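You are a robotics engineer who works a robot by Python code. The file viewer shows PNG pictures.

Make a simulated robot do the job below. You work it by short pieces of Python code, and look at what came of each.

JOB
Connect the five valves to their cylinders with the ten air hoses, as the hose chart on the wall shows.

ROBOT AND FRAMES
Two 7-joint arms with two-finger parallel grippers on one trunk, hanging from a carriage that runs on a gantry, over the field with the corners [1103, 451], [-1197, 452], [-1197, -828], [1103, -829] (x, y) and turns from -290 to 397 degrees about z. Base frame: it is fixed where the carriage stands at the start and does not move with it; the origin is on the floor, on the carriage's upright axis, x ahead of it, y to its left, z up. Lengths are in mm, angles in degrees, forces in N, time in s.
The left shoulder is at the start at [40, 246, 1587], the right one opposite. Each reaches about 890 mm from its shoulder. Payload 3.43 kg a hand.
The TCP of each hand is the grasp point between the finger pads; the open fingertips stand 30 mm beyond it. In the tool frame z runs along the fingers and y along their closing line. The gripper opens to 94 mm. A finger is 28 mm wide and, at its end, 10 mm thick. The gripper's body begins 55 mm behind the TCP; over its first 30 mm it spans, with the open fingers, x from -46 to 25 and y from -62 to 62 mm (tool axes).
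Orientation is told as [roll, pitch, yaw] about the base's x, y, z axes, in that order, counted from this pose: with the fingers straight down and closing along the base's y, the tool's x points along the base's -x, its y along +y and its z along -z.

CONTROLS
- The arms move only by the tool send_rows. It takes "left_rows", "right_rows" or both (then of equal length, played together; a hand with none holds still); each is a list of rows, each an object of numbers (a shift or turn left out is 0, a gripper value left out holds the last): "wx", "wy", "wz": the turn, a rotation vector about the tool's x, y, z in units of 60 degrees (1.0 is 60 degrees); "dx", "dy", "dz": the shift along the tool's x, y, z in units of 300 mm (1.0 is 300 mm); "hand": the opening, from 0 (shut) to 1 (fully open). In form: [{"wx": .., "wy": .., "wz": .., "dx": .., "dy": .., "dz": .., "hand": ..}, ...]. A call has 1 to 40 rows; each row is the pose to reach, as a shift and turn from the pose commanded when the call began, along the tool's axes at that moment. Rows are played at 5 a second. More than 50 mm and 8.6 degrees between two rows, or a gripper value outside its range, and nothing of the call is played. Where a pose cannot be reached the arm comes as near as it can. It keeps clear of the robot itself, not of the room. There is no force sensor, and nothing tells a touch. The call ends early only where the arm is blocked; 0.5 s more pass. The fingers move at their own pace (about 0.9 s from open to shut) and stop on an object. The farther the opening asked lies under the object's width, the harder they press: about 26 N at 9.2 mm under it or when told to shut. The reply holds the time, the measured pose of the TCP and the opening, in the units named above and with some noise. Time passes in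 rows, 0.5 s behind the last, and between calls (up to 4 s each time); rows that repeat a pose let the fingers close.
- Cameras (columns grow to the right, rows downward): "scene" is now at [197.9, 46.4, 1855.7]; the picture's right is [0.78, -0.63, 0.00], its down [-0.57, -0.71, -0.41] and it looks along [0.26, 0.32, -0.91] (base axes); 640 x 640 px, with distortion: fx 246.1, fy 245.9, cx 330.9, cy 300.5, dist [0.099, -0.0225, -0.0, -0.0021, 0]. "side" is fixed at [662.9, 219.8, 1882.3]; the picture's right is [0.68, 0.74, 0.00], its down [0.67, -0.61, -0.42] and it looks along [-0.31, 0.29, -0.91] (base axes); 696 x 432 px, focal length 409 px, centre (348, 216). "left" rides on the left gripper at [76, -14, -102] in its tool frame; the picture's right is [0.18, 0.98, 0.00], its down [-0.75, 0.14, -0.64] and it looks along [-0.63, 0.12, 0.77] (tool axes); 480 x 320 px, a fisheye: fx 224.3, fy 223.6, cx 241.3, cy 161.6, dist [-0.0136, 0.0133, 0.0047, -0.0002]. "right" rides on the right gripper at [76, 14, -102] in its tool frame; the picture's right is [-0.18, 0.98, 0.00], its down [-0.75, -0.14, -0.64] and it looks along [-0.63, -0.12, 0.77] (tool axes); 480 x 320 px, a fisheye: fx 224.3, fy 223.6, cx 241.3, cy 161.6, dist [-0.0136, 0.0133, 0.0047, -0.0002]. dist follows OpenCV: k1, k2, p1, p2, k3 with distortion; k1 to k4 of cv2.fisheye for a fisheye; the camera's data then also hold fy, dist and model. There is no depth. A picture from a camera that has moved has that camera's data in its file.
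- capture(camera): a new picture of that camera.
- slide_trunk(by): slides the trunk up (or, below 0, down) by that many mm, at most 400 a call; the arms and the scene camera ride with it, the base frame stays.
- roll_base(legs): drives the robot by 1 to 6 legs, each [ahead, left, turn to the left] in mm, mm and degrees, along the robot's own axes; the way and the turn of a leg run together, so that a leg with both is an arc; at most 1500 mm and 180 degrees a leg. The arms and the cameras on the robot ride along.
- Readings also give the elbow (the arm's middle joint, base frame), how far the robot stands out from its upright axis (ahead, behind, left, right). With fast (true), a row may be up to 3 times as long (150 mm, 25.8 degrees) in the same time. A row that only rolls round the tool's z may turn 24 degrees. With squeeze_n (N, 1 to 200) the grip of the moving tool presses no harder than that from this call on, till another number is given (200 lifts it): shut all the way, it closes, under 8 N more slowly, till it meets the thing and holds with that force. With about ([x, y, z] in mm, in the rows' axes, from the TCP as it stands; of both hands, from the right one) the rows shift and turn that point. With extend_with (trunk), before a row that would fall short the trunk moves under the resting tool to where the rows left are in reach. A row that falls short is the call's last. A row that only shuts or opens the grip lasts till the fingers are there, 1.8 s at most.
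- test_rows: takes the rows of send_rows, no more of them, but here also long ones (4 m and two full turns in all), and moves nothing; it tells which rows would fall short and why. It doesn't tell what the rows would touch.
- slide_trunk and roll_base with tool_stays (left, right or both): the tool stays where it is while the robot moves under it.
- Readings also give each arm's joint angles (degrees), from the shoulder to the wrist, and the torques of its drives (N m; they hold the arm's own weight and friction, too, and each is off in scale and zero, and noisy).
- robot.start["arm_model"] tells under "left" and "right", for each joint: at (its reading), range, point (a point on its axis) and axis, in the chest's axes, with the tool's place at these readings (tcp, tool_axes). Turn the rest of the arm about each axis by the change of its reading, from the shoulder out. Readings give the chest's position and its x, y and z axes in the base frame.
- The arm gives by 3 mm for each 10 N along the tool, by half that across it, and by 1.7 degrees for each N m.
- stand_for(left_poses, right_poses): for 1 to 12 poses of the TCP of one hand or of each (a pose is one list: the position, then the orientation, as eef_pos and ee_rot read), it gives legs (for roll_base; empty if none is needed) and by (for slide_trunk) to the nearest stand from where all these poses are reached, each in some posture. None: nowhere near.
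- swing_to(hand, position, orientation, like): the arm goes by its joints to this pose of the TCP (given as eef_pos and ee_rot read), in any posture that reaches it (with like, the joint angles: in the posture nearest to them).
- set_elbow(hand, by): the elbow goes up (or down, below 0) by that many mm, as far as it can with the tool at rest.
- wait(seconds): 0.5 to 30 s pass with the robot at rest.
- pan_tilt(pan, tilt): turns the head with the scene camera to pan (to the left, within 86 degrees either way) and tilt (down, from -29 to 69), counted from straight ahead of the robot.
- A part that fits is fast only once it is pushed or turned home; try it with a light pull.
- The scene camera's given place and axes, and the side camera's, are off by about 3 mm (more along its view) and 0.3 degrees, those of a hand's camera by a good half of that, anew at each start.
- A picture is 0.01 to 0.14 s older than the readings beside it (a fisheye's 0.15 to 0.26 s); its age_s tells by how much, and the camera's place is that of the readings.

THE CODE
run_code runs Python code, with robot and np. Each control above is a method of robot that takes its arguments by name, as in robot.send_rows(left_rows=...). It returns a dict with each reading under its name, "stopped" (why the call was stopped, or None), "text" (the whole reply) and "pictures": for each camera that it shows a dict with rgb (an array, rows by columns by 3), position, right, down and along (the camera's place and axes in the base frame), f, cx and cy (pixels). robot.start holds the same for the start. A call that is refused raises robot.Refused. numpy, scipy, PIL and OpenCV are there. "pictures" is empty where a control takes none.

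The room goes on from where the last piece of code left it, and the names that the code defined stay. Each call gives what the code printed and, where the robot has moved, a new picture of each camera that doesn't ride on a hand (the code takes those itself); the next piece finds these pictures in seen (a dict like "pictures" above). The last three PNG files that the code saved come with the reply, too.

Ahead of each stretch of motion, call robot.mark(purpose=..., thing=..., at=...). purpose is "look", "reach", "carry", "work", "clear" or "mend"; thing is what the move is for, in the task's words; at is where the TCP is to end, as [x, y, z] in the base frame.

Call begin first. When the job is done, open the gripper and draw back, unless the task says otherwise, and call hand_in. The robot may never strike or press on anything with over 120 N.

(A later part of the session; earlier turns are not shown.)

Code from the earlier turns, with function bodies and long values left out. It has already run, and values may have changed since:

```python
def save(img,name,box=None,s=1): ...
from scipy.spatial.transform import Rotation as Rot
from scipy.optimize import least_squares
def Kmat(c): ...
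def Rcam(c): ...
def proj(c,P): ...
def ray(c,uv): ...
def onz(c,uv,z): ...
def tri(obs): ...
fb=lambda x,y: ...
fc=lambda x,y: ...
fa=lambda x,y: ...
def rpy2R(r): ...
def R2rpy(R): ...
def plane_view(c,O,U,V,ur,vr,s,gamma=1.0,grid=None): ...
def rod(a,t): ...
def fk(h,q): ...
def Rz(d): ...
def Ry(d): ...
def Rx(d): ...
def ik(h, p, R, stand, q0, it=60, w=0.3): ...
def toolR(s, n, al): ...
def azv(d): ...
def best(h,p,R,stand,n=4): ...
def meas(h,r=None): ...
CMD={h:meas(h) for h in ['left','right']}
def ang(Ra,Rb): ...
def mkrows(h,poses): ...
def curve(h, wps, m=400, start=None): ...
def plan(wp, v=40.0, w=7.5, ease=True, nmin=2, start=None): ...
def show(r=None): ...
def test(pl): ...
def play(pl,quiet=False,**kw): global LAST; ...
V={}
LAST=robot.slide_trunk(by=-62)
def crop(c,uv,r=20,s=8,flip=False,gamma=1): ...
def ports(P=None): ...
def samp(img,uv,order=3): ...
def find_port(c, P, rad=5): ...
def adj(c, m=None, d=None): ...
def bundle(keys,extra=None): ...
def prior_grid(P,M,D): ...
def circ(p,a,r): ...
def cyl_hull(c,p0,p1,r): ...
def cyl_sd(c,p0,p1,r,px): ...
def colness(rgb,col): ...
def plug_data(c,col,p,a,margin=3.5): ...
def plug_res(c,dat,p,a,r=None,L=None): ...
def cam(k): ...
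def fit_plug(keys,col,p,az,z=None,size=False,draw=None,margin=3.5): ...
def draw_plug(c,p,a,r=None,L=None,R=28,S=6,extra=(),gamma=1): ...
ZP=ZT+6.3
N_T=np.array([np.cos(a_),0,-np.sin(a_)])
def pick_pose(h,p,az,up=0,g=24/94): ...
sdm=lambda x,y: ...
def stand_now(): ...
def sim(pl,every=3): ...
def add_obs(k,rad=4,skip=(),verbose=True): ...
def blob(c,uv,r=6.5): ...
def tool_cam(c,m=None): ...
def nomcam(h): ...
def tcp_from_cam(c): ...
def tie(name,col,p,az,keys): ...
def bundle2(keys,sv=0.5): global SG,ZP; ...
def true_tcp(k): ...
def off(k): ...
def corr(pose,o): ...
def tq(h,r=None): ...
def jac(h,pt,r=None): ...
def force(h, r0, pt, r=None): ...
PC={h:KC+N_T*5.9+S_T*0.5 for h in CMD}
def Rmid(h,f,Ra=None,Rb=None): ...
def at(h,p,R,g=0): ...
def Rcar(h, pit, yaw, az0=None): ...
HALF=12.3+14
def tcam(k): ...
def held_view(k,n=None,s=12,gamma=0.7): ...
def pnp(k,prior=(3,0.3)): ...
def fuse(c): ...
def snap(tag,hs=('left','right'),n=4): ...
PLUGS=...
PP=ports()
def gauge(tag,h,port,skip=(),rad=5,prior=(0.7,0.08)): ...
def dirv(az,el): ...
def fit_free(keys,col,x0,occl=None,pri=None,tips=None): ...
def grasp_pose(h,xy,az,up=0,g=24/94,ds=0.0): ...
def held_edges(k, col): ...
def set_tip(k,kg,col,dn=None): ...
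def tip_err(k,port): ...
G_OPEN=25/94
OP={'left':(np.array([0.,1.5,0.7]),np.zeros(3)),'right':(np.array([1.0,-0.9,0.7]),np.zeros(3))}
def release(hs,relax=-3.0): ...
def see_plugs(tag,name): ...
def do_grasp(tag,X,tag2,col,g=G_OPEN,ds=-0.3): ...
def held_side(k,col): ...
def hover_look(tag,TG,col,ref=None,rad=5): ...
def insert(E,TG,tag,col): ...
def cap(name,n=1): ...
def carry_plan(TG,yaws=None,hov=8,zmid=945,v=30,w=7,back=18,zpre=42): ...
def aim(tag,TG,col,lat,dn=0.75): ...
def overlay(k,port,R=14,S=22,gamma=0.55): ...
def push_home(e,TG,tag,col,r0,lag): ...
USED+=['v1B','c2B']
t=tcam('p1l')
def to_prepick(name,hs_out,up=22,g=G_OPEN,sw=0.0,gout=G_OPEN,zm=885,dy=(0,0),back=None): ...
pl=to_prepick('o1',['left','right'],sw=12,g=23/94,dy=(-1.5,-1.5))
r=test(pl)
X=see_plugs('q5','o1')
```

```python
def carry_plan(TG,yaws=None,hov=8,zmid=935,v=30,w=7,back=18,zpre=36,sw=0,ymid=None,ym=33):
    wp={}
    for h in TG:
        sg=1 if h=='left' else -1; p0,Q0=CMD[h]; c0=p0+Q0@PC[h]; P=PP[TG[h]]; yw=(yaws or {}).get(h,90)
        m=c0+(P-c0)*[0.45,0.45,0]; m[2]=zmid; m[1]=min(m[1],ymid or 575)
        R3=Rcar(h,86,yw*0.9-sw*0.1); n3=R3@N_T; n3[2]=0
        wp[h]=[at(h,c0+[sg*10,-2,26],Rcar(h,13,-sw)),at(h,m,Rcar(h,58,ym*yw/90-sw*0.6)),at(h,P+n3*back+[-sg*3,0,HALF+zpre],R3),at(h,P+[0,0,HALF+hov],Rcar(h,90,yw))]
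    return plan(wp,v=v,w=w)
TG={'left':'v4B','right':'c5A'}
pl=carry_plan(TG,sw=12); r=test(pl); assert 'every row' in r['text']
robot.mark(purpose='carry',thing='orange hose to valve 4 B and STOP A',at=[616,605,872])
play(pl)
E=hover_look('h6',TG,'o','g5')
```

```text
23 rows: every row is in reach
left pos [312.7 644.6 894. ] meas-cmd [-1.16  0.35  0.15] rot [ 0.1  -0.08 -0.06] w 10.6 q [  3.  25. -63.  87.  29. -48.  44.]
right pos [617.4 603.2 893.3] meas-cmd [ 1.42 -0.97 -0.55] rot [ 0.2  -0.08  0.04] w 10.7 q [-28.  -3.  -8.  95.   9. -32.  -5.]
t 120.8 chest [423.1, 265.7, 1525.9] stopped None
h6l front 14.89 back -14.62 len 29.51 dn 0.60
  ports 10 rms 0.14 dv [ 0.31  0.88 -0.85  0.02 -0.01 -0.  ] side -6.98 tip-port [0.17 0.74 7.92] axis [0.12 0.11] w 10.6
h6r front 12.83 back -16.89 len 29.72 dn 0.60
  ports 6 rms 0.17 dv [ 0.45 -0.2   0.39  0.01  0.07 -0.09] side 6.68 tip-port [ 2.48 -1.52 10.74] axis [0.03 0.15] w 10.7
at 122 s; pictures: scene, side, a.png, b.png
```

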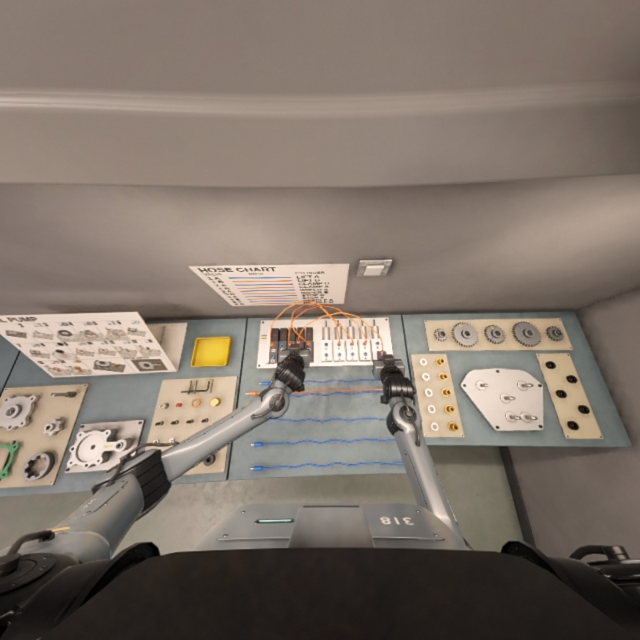

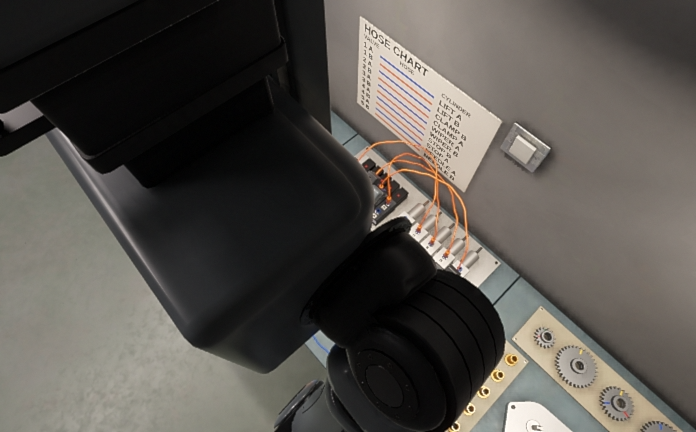

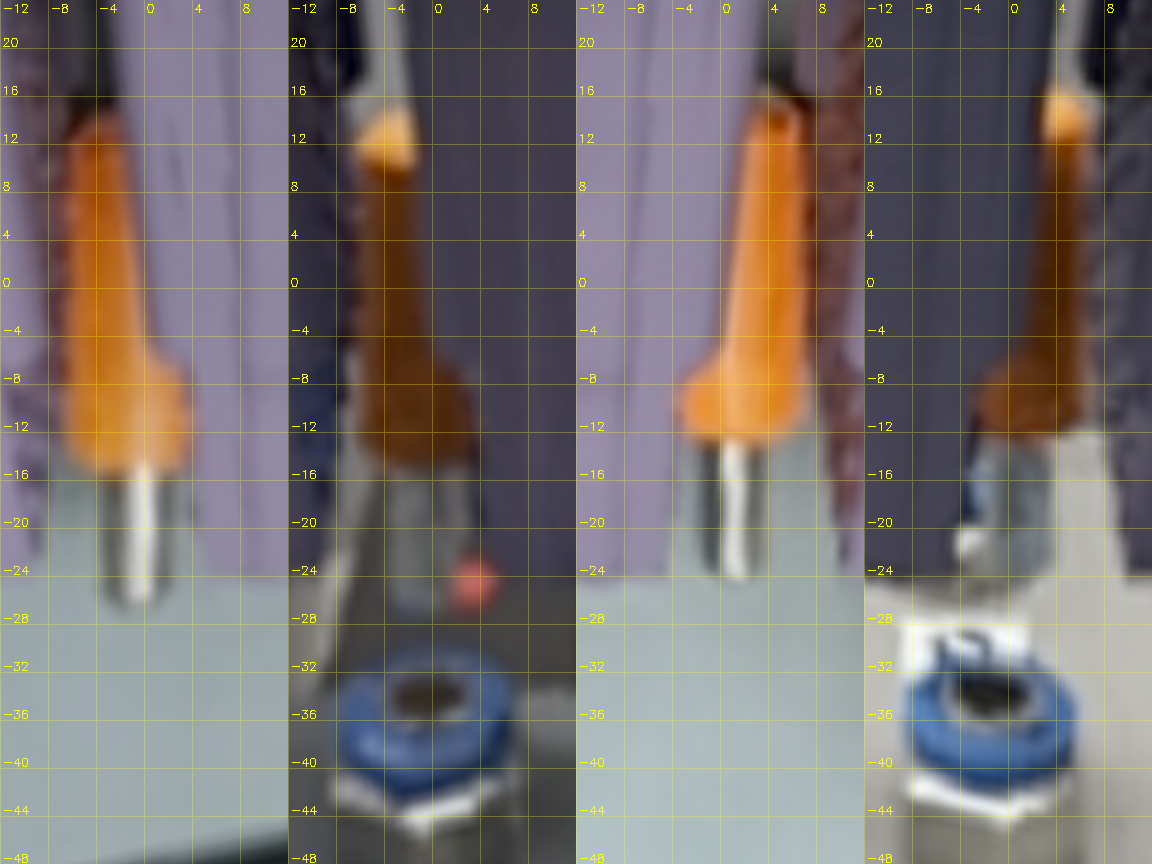

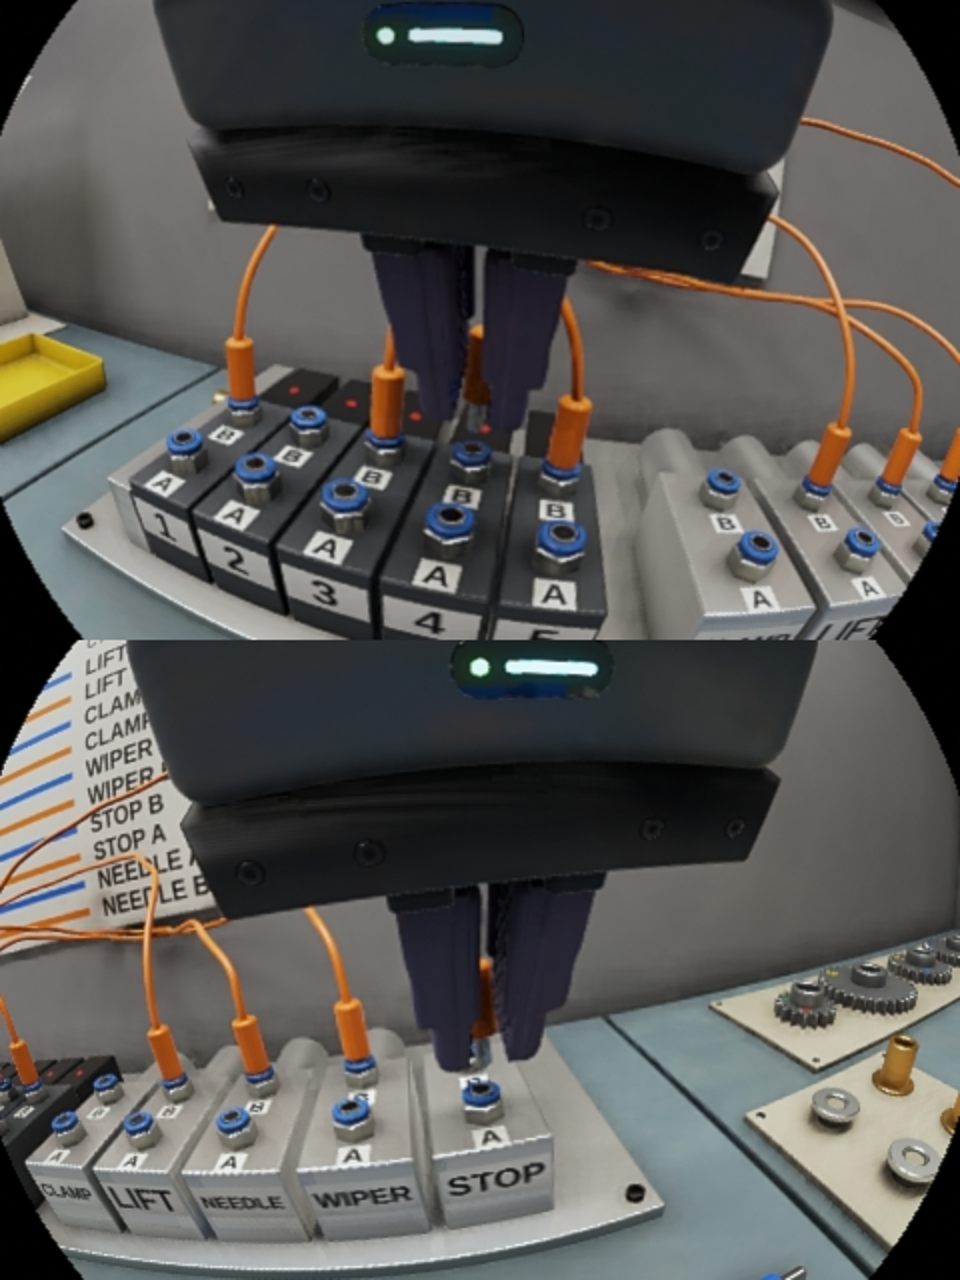

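```python
def insert(E,TG,tag,col):
    hs=list(E); r0=LAST; e0={h:held_edges(tag+h[0],col) for h in hs}; sk=USED+list(TG.values())
    wp={h:[(CMD[h][0]-E[h]+[0,-0.15,3.5],CMD[h][1],0),(CMD[h][0]-E[h]+[0,-0.15,-5.5],CMD[h][1],0)] for h in hs}
    play(plan(wp,v=4.5),True); e={}; ok=True
    for h in hs:
        F=force(h,r0,PP[TG[h]])[0]; e[h]=gauge(tag+'a',h,TG[h],sk); f=held_edges(tag+'a'+h[0],col); print('   F',F,'edges',np.round(f,2))
        ok&=(e[h][2]<-2.5) and abs(f[1]-e0[h][1])<0.7 and F[2]<14
    if ok: return push_home(e,TG,tag,col,r0,{h:float(np.clip(5.5+e[h][2],0.5,2.2)) for h in hs}),e
    show(); print('not in')
    save(np.hstack([overlay(tag+'a'+h[0],TG[h]) for h in hs]),'a.png')
    return False,e
E=aim('h6',TG,'o',{'left':0.6,'right':-0.7},0.6)
robot.mark(purpose='work',thing='orange hose plugs home in valve 4 B and STOP A',at=list(CMD['right'][0]-E['right']-[0,0,13]))
ok,e=insert(E,TG,'h6','o')
```

```text
h6l front 14.89 back -14.62 len 29.51 dn 0.60
h6r front 12.83 back -16.89 len 29.72 dn 0.60
{'left': array([-0.23,  0.74,  7.92]), 'right': array([ 2.48, -1.52, 10.74])}
h6al 9 ports; tip-port [ 0.31 -0.55 -4.26]
   F [-1.25  0.23  2.6 ] edges [ 15.   -14.62]
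h6ar 5 ports; tip-port [-0.9  -0.59 -0.97]
   F [ 0.97 -5.89 13.48] edges [ 13.   -16.83]
left pos [313.7 644.2 879.2] meas-cmd [-0.39  0.84 -1.23] rot [ 0.2 -0.   0. ] w 10.6 q [  3.  24. -64.  84.  29. -46.  44.]
right pos [614.2 603.8 882. ] meas-cmd [ 0.7  -1.74  4.39] rot [ 0.6  -0.16 -0.02] w 10.7 q [-26.  -4.  -8.  92.   9. -30.  -5.]
t 123.0 chest [423.2, 265.4, 1526.1] stopped None
not in
at 123 s; pictures: scene, side, a.png
```

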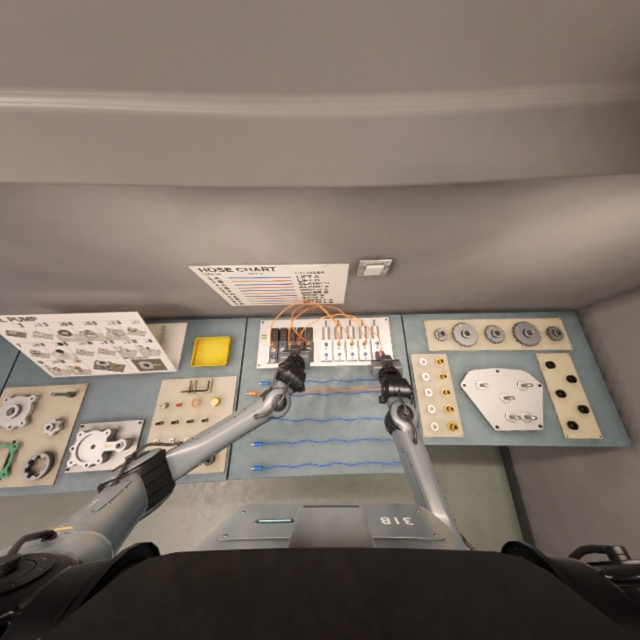

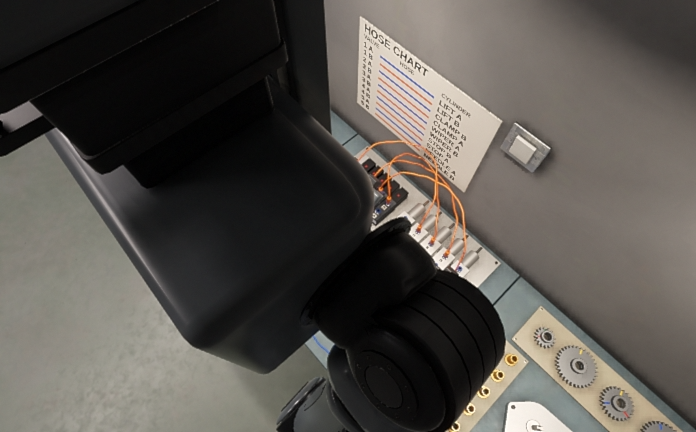

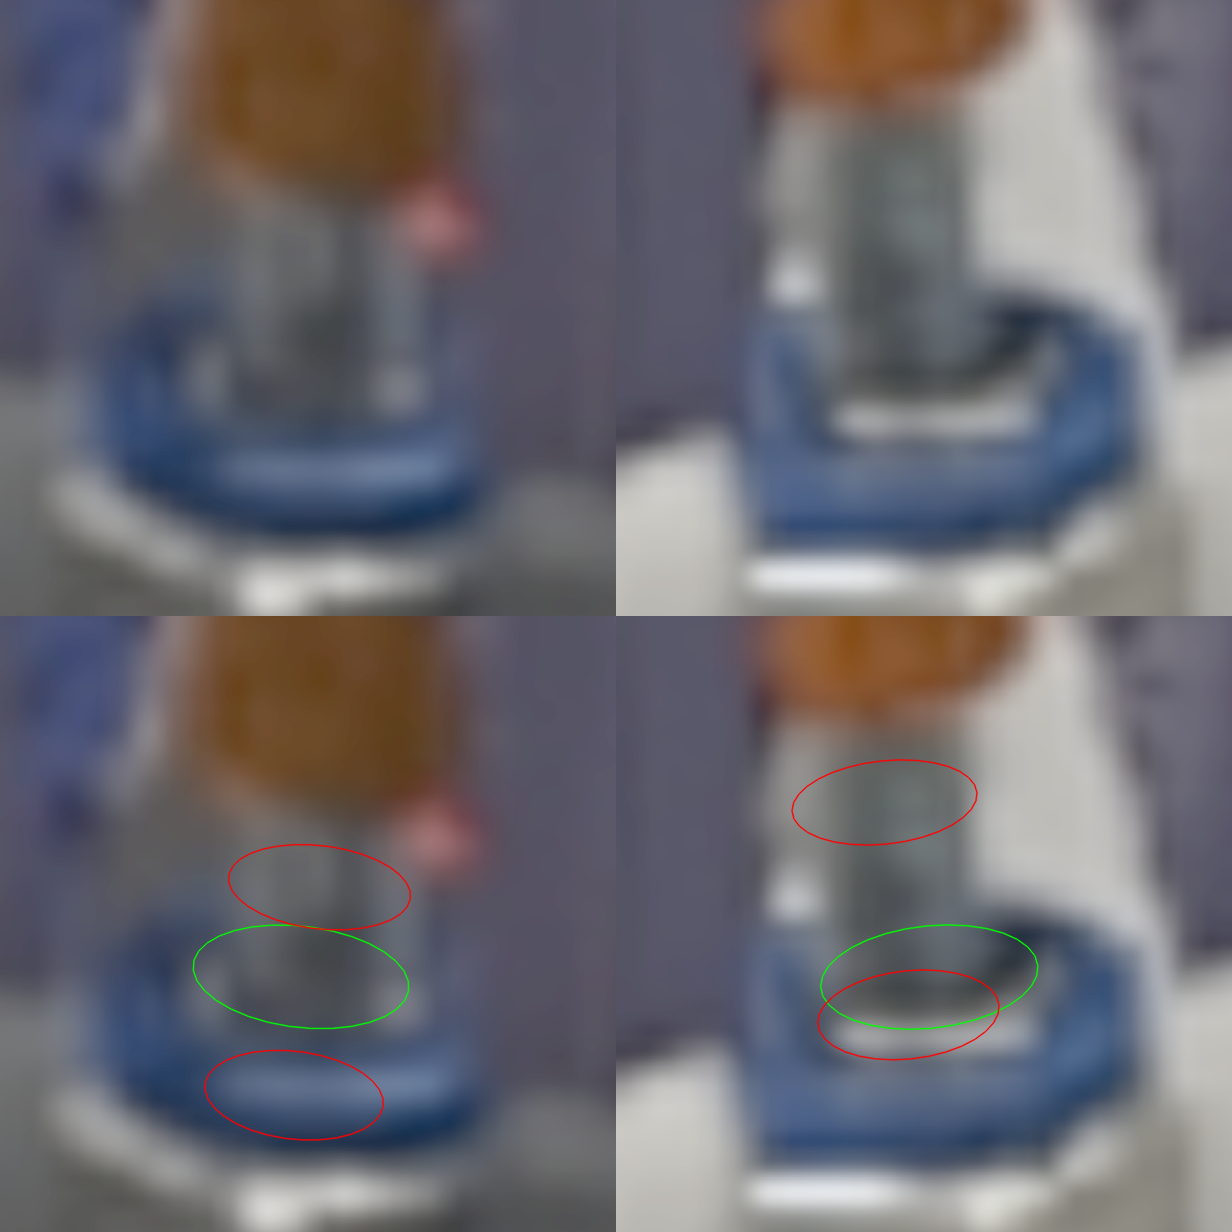

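```python
def retry(h,port,tag,d,r0,col,others=()):
    p0,Q0=CMD[h]; d=np.array([d[0],d[1],0.])
    play({h:[(p0+[0,0,4.5]+d*0.3,Q0,0),(p0+d+[0,0,5.3],Q0,0),(p0+d+[0,0,2.5],Q0,0),(p0+d+[0,0,-1.0],Q0,0)]},True)
    e=gauge(tag,h,port,USED+list(others)); print('F',force(h,r0,PP[port])[0],np.round(held_edges(tag+h[0],col),2))
    save(overlay(tag+h[0],port),'c.png'); return e
r0=V['h6r']['read']
robot.mark(purpose='mend',thing='orange hose plug into STOP A',at=list(CMD['right'][0]+[1,0,0]))
e['right']=retry('right','c5A','h6d',(1.0,0.0),r0,'o',['v4B'])
if e['right'][2]<-2.5:
    robot.mark(purpose='work',thing='orange hose plugs home in valve 4 B and STOP A',at=list(CMD['right'][0]-[0,0,9]))
    ok=push_home(e,TG,'h6','o',r0,{'left':1.2,'right':float(np.clip(6.5+e['right'][2],0.5,2.2))})
```

```text
h6dr 2 ports; tip-port [-0.26 -1.08 -4.11]
F [ 0.7  -4.95  5.57] [ 12.87 -16.78]
h6bl 9 ports; tip-port [  0.16  -0.57 -12.71]
   F [-3.97 -2.24 12.71]
h6br 5 ports; tip-port [  0.14  -1.29 -12.74]
   F [ 2.46 -8.1  15.21]
h6cl 8 ports; tip-port [  0.08  -0.55 -12.8 ]
   F [ 0.64  2.67 -7.41] edges [ 15.02 -14.44]
h6cr 5 ports; tip-port [  0.07  -1.05 -12.89]
   F [ 1.17 -6.87 -3.05] edges [ 12.65 -17.  ]
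left pos [312.6 643.8 872. ] meas-cmd [-1.49  0.44 -4.49] rot [-0.3  -0.08 -0.16] w 10.6 q [  3.  23. -63.  83.  28. -45.  45.]
right pos [614.5 604.6 870.8] meas-cmd [ 0.   -0.94 -2.72] rot [-0.5  -0.25  0.13] w 10.6 q [-25.  -4.  -7.  90.   9. -30.  -5.]
t 126.5 chest [423.2, 265.4, 1525.5] stopped None
ok True
at 127 s; pictures: scene, side, c.png, a.png
```

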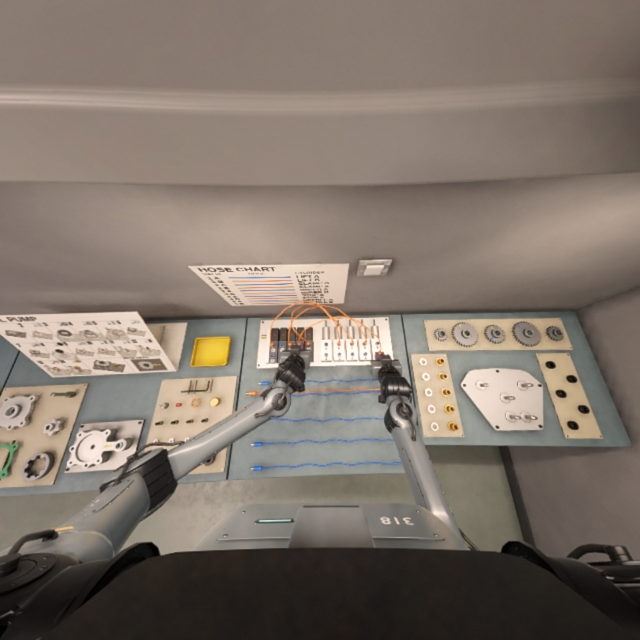

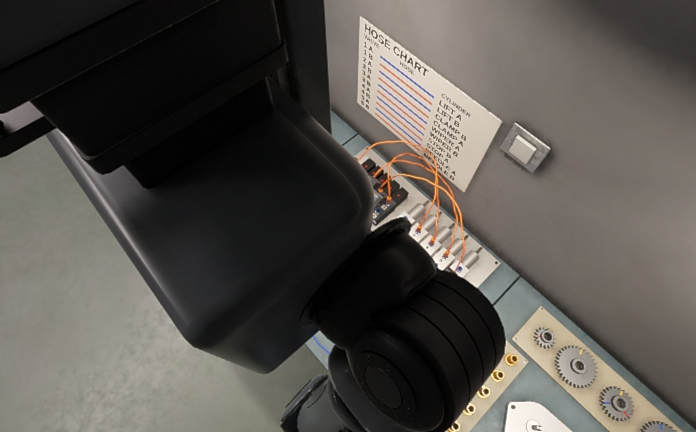

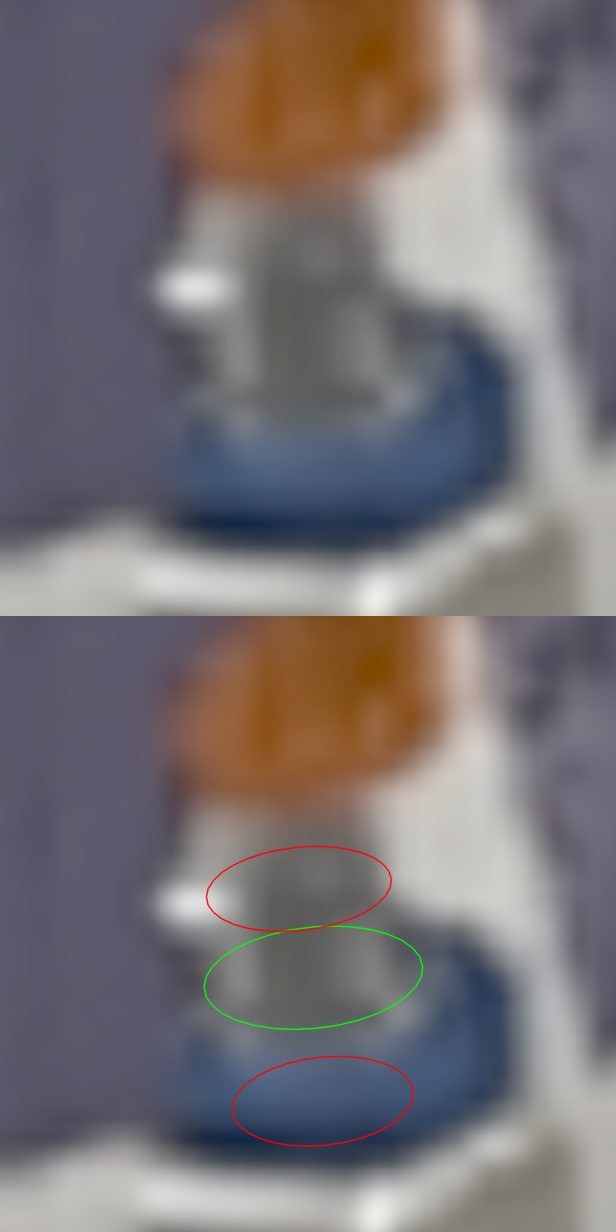

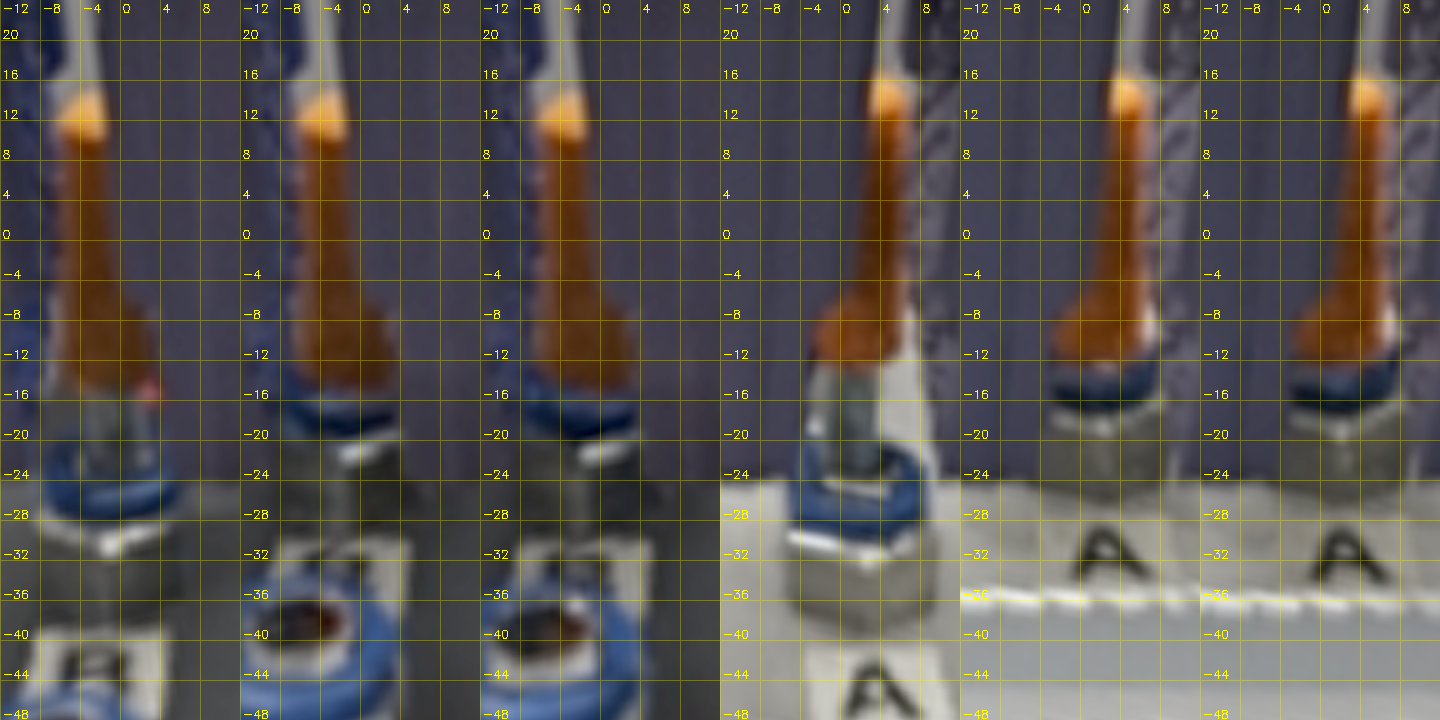

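```python
USED+=['v4B','c5A']
save(np.vstack([plane_view(cam('m3l'),[0,0,ZP-2],[1,0,0],[0,1,0],(110,260),(470,545),8,1,10),plane_view(cam('q5r'),[0,0,ZP-2],[1,0,0],[0,1,0],(590,740),(470,545),8,1,10)]),'a.png')
print(fit_plug(['m3l'],'b',[191.5,486,ZP],180,z=ZP),fit_plug(['q5r'],'b',[697,494,ZP],0,z=ZP))
sc_=cap('scene',5)
save(sc_['rgb'],'b.png',(220,280,440,480),5)
```

```text
(array([190.16, 485.97, 786.89, 180.65,   6.2 ,  24.7 ]), np.float64(0.12701520317907933)) (array([696.02, 495.65, 786.89,   0.89,   6.2 ,  24.7 ]), np.float64(0.08514201678127194))
at 127 s; pictures: a.png, b.png
```

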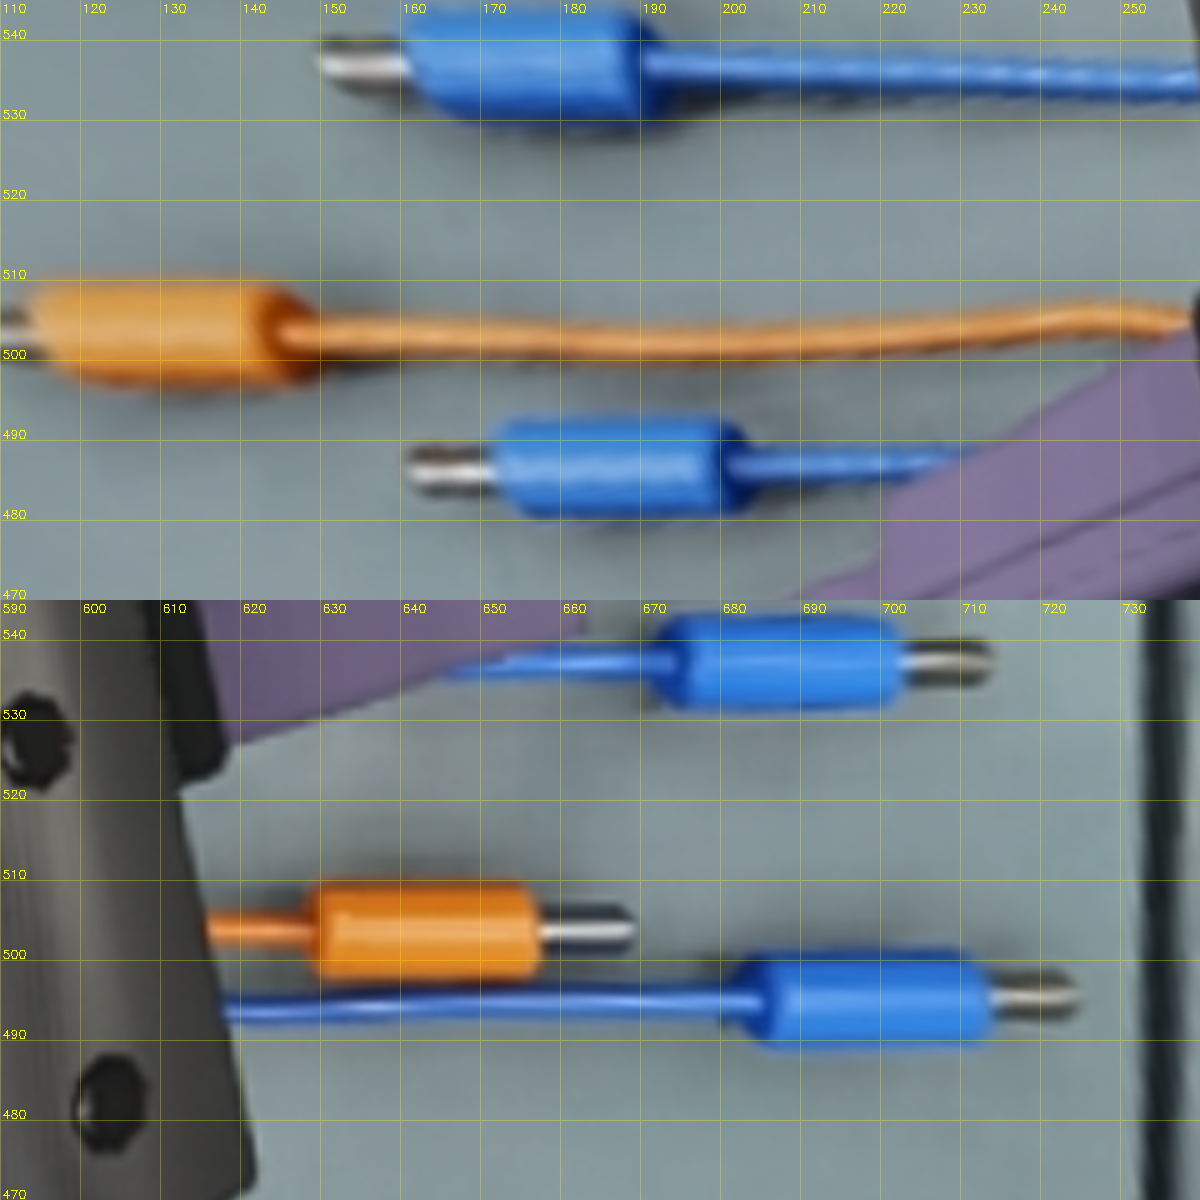

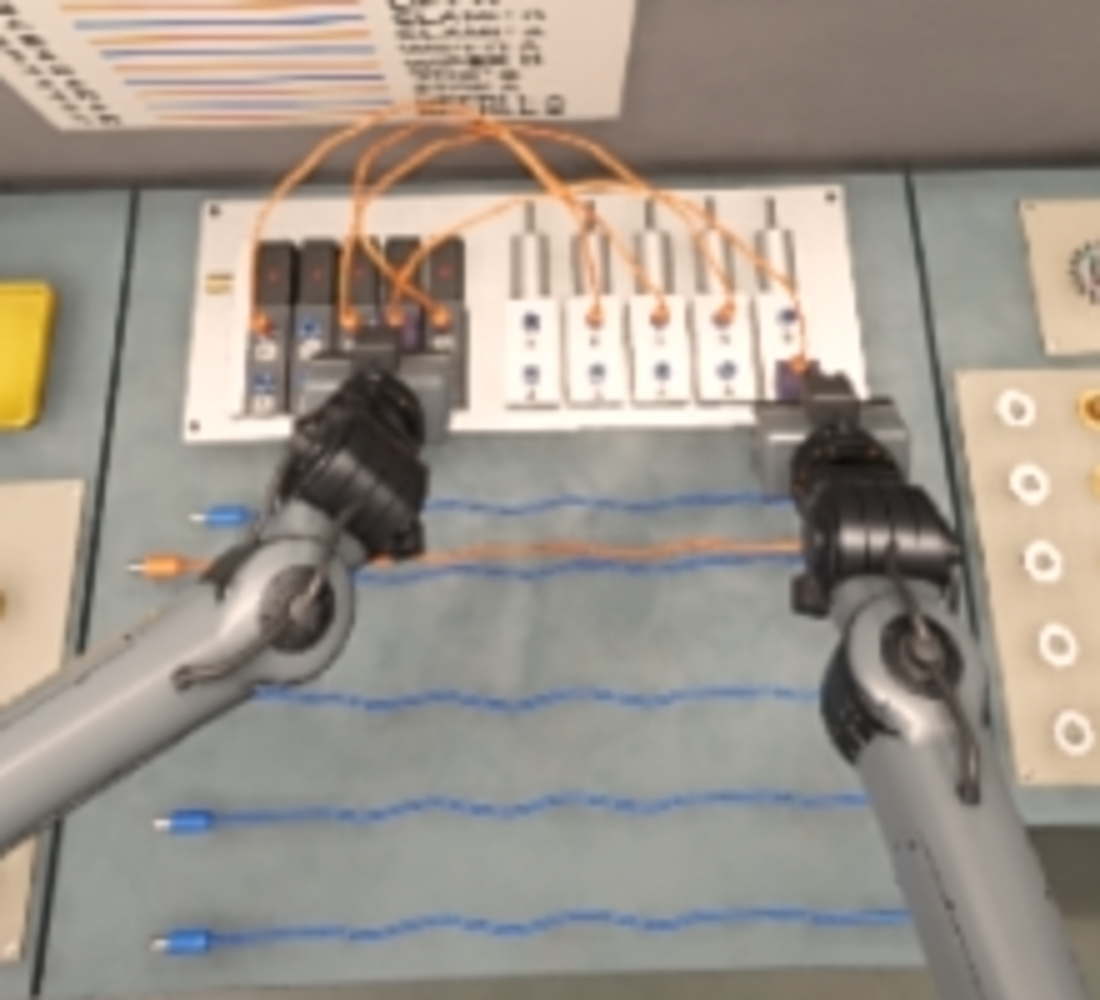

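```python
PLUGS['b2L']=(190.5,486.0); PLUGS['b2R']=(696.8,494.8)
keep=PLUGS['b2L']; PLUGS['b2L']=(keep[0]-14,keep[1]-2)
pl=to_prepick('b2',['left','right'],g=22/94,gout=20/94); PLUGS['b2L']=keep
r=test(pl); assert 'every row' in r['text']
def release(hs,g=G_OPEN,relax=-3.0):
    play({h:[(CMD[h][0]+[0,0,relax],CMD[h][1],g)]*2 for h in hs},True)
robot.mark(purpose='clear',thing='orange hose plugs in valve 4 B and STOP A',at=list(pl['right'][1][0]))
release(['left','right'],20/94)
robot.mark(purpose='reach',thing='blue hose for valve 4 A and STOP B',at=[680,495,809])
play(pl)
X=see_plugs('q6','b2')
sc_=cap('scene',4); sd_=cap('side',4)
save(np.hstack([crop(sc_,(335,335),65,6),crop(sd_,(425,205),78,5)]),'b.png')
```

```text
21 rows: every row is in reach
left pos [191.9 483.4 828.4] meas-cmd [-0.34  0.9  -2.2 ] rot [-0.17 -0.3   0.05] w 22.0 q [  12.   11.  -67.   53.  -49. -101.   23.]
right pos [679.6 495.9 830.5] meas-cmd [-0.46  0.2  -0.1 ] rot [0.06 0.1  0.18] w 22.0 q [ 13.  16. -74.  59. -24. -99.   0.]
t 132.9 chest [423.1, 265.7, 1525.8] stopped None
q6l [191.77 486.3  786.89 180.44   6.16  24.89] 0.09 vs [190.5 486. ] off [-0.57  1.23 -1.81] [-0.2  -0.26  0.07]
q6r [696.13 496.09 786.89  -1.12   4.18  24.93] 0.11 vs [696.8 494.8] off [-0.66  0.49 -0.25] [0.03 0.09 0.17]
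at 133 s; pictures: scene, side, a.png, b.png
```

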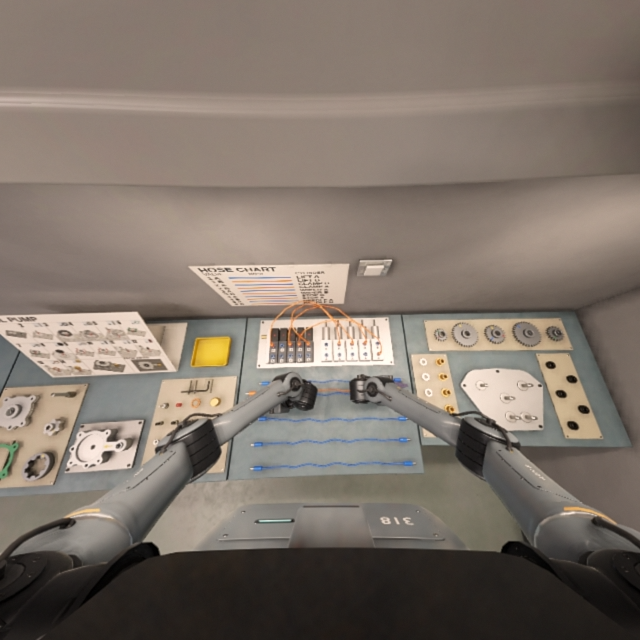

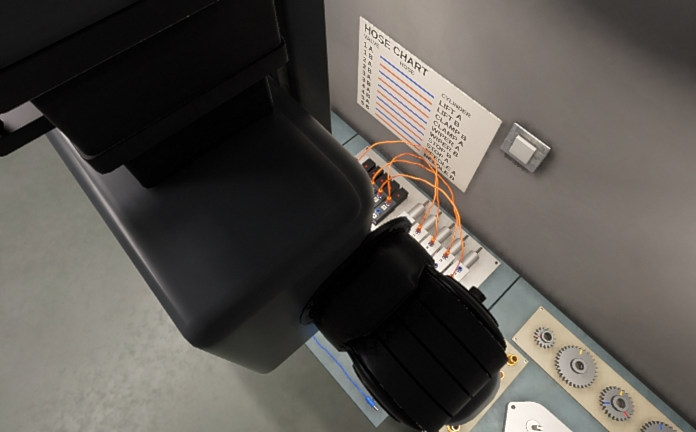

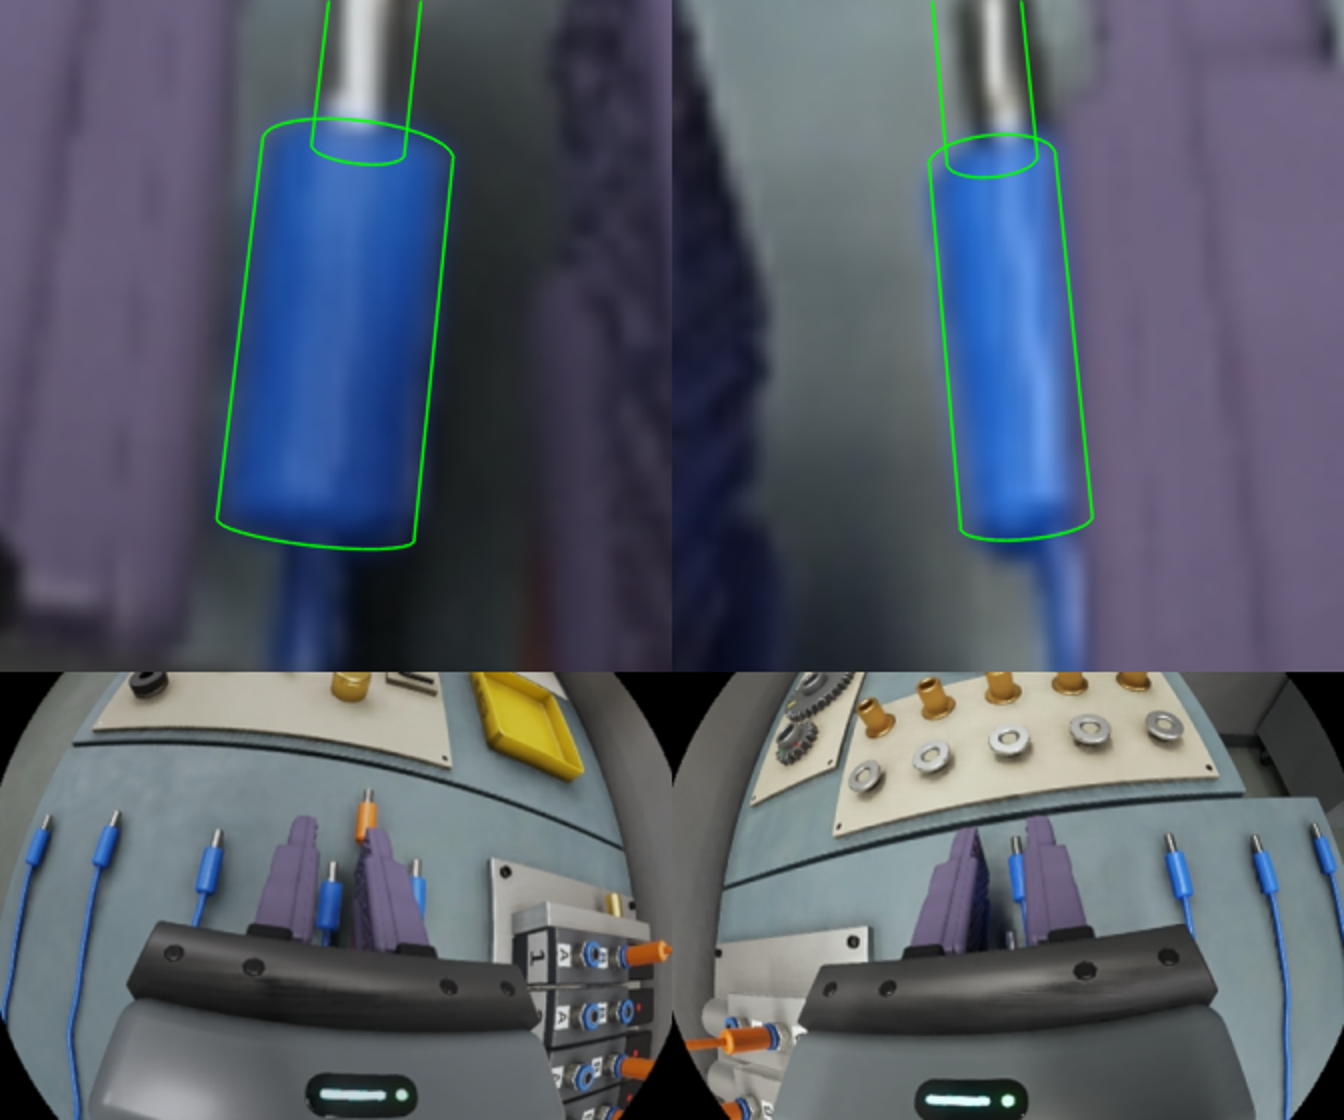

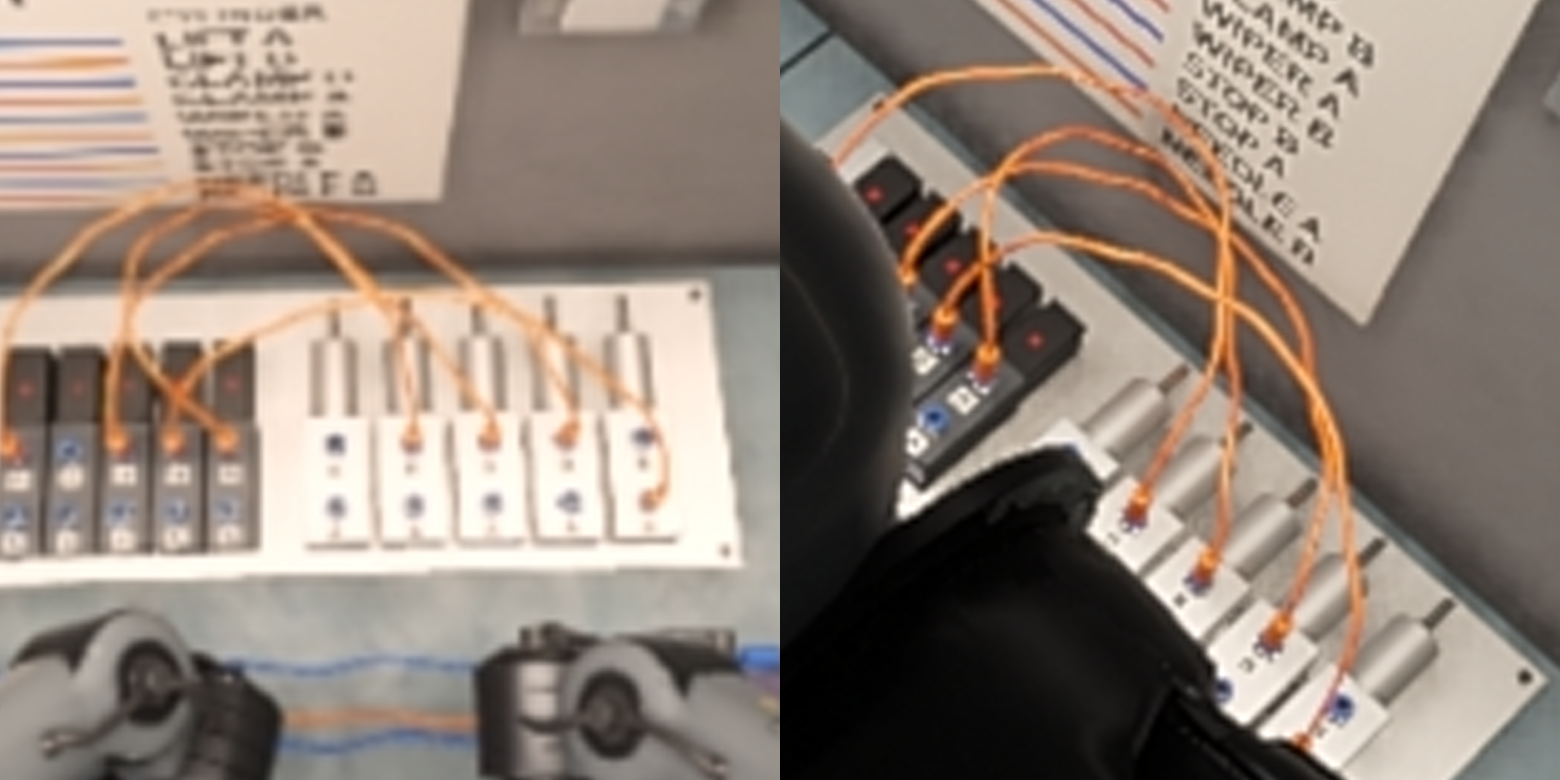

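```python
def shift_cam(c,obs):
    P=np.array([o[0] for o in obs]); U=np.array([o[1] for o in obs],float)
    def mk(d):
        o=dict(c); Rc=Rot.from_rotvec(np.radians(d)).as_matrix()@Rcam(c).T; o.update(right=Rc[:,0],down=Rc[:,1],along=Rc[:,2]); return o
    s=least_squares(lambda d:np.r_[(proj(mk(d),P)-U).ravel(),d*0.3],np.zeros(3)); return mk(s.x),s.x,np.abs(s.fun).max()
fs=lambda x,y:(335-65+x/6,335-65+y/6); fd=lambda x,y:(425-78+(x-780)/5,205-78+y/5)
SC,dsc,e1=shift_cam(sc_,[(PP['c1B'],fs(335,443)),(PP['c1A'],fs(336,505)),(PP['c5B'],fs(643,436)),(PP['v2B'],fs(68,450))])
SD,dsd,e2=shift_cam(sd_,[(PP['c5B'],fd(1343,706)),(PP['v5A'],fd(936,418)),(PP['c4A'],fd(1223,688))]); print(dsc,e1,dsd,e2)
def curve3d(c1,p1,c2,p2):
    p2=np.array(p2,float); t=np.linspace(0,len(p2)-1,300); q=np.stack([np.interp(t,np.arange(len(p2)),p2[:,i]) for i in (0,1)],1); out=[]
    for u in p1:
        zs=np.arange(840,1120,1.0); P=np.array([onz(c1,u,z) for z in zs]); d=np.linalg.norm(proj(c2,P)[:,None]-q[None],axis=2).min(1)
        i=[j for j in range(1,len(zs)-1) if d[j]<=d[j-1] and d[j]<d[j+1] and d[j]<1.0]; out.append([P[j].round() for j in i])
    return out
for o in curve3d(SC,[fs(*p) for p in [(655,497),(666,470),(660,430),(640,400),(580,358),(530,320),(460,292),(400,300),(330,305),(260,335),(195,372),(176,410)]],SD,[fd(*p) for p in [(1303,742),(1335,690),(1358,610),(1350,520),(1335,430),(1295,360),(1240,305),(1150,265),(1050,238),(1000,250),(960,285),(943,320)]]): print(o)
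```

```text
[-0.29 -0.15 -0.03] 0.380769923804678 [ 0.14  0.08 -0.02] 0.14657204673972046
[]
[array([612., 633., 912.]), array([612., 632., 915.])]
[array([600., 645., 968.]), array([599., 645., 972.]), array([598., 644., 976.])]
[array([587., 659., 983.]), array([587., 658., 987.]), array([586., 657., 992.]), array([585., 656., 996.]), array([ 584.,  656., 1000.]), array([ 583.,  655., 1004.]), array([ 582.,  654., 1008.]), array([ 582.,  653., 1012.]), array([ 581.,  652., 1016.]), array([ 580.,  651., 1020.]), array([ 579.,  650., 1024.]), array([ 578.,  649., 1028.]), array([ 578.,  648., 1032.]), array([ 577.,  648., 1036.]), array([ 576.,  647., 1040.]), array([ 575.,  646., 1044.]), array([ 575.,  645., 1048.]), array([ 574.,  644., 1051.]), array([ 573.,  643., 1055.]), array([ 572.,  643., 1059.]), array([ 572.,  642., 1063.]), array([ 571.,  641., 1066.]), array([ 570.,  640., 1070.]), array([ 569.,  639., 1074.]), array([ 569.,  639., 1077.])]
[array([578., 719., 843.]), array([577., 717., 848.]), array([576., 716., 854.]), array([575., 714., 860.]), array([575., 713., 865.]), array([574., 712., 871.]), array([573., 710., 876.]), array([572., 709., 882.]), array([571., 708., 887.]), array([570., 706., 893.]), array([570., 705., 898.]), array([569., 704., 903.]), array([568., 702., 908.]), array([567., 701., 913.]), array([566., 700., 918.]), array([565., 698., 924.]), array([565., 697., 929.]), array([564., 696., 934.]), array([563., 695., 938.]), array([562., 694., 943.]), array([562., 692., 948.]), array([561., 691., 953.]), array([560., 690., 958.]), array([559., 689., 962.]), array([559., 688., 967.]), array([558., 686., 972.]), array([557., 685., 976.]), array([556., 684., 981.]), array([556., 683., 986.]), array([555., 682., 990.]), array([554., 681., 995.]),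 array([554., 680., 999.]), array([ 553.,  679., 1003.]), array([ 552.,  677., 1008.]), array([ 552.,  676., 1012.]), array([ 551.,  675., 1016.]), array([ 550.,  674., 1021.]), array([ 550.,  673., 1025.]), array([ 549.,  672., 1029.]), array([ 548.,  671., 1033.]), array([ 548.,  670., 1037.]), array([ 547.,  669., 1041.]), array([ 546.,  668., 1045.]), array([ 546.,  667., 1049.]), array([ 545.,  666., 1053.]), array([ 544.,  665., 1057.]), array([ 544.,  664., 1061.]), array([ 543.,  663., 1065.]), array([ 543.,  662., 1069.]), array([ 542.,  661., 1073.]), array([ 541.,  660., 1076.])]
[array([533., 713., 958.]), array([532., 712., 963.]), array([532., 710., 968.]), array([531., 709., 972.]), array([530., 708., 977.]), array([530., 706., 982.]), array([529., 705., 987.]), array([529., 704., 991.]), array([ 528.,  701., 1000.]), array([ 527.,  701., 1003.]), array([ 527.,  699., 1007.]), array([ 526.,  698., 1011.])]
[array([491., 723., 983.]), array([491., 722., 987.]), array([490., 721., 991.])]
[array([ 455.,  710., 1015.])]
[array([417., 718., 982.])]
[array([377., 703., 974.])]
[array([337., 689., 948.])]
[array([324., 674., 920.]), array([324., 673., 923.])]
at 133 s; pictures: none, as the robot has not moved
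```

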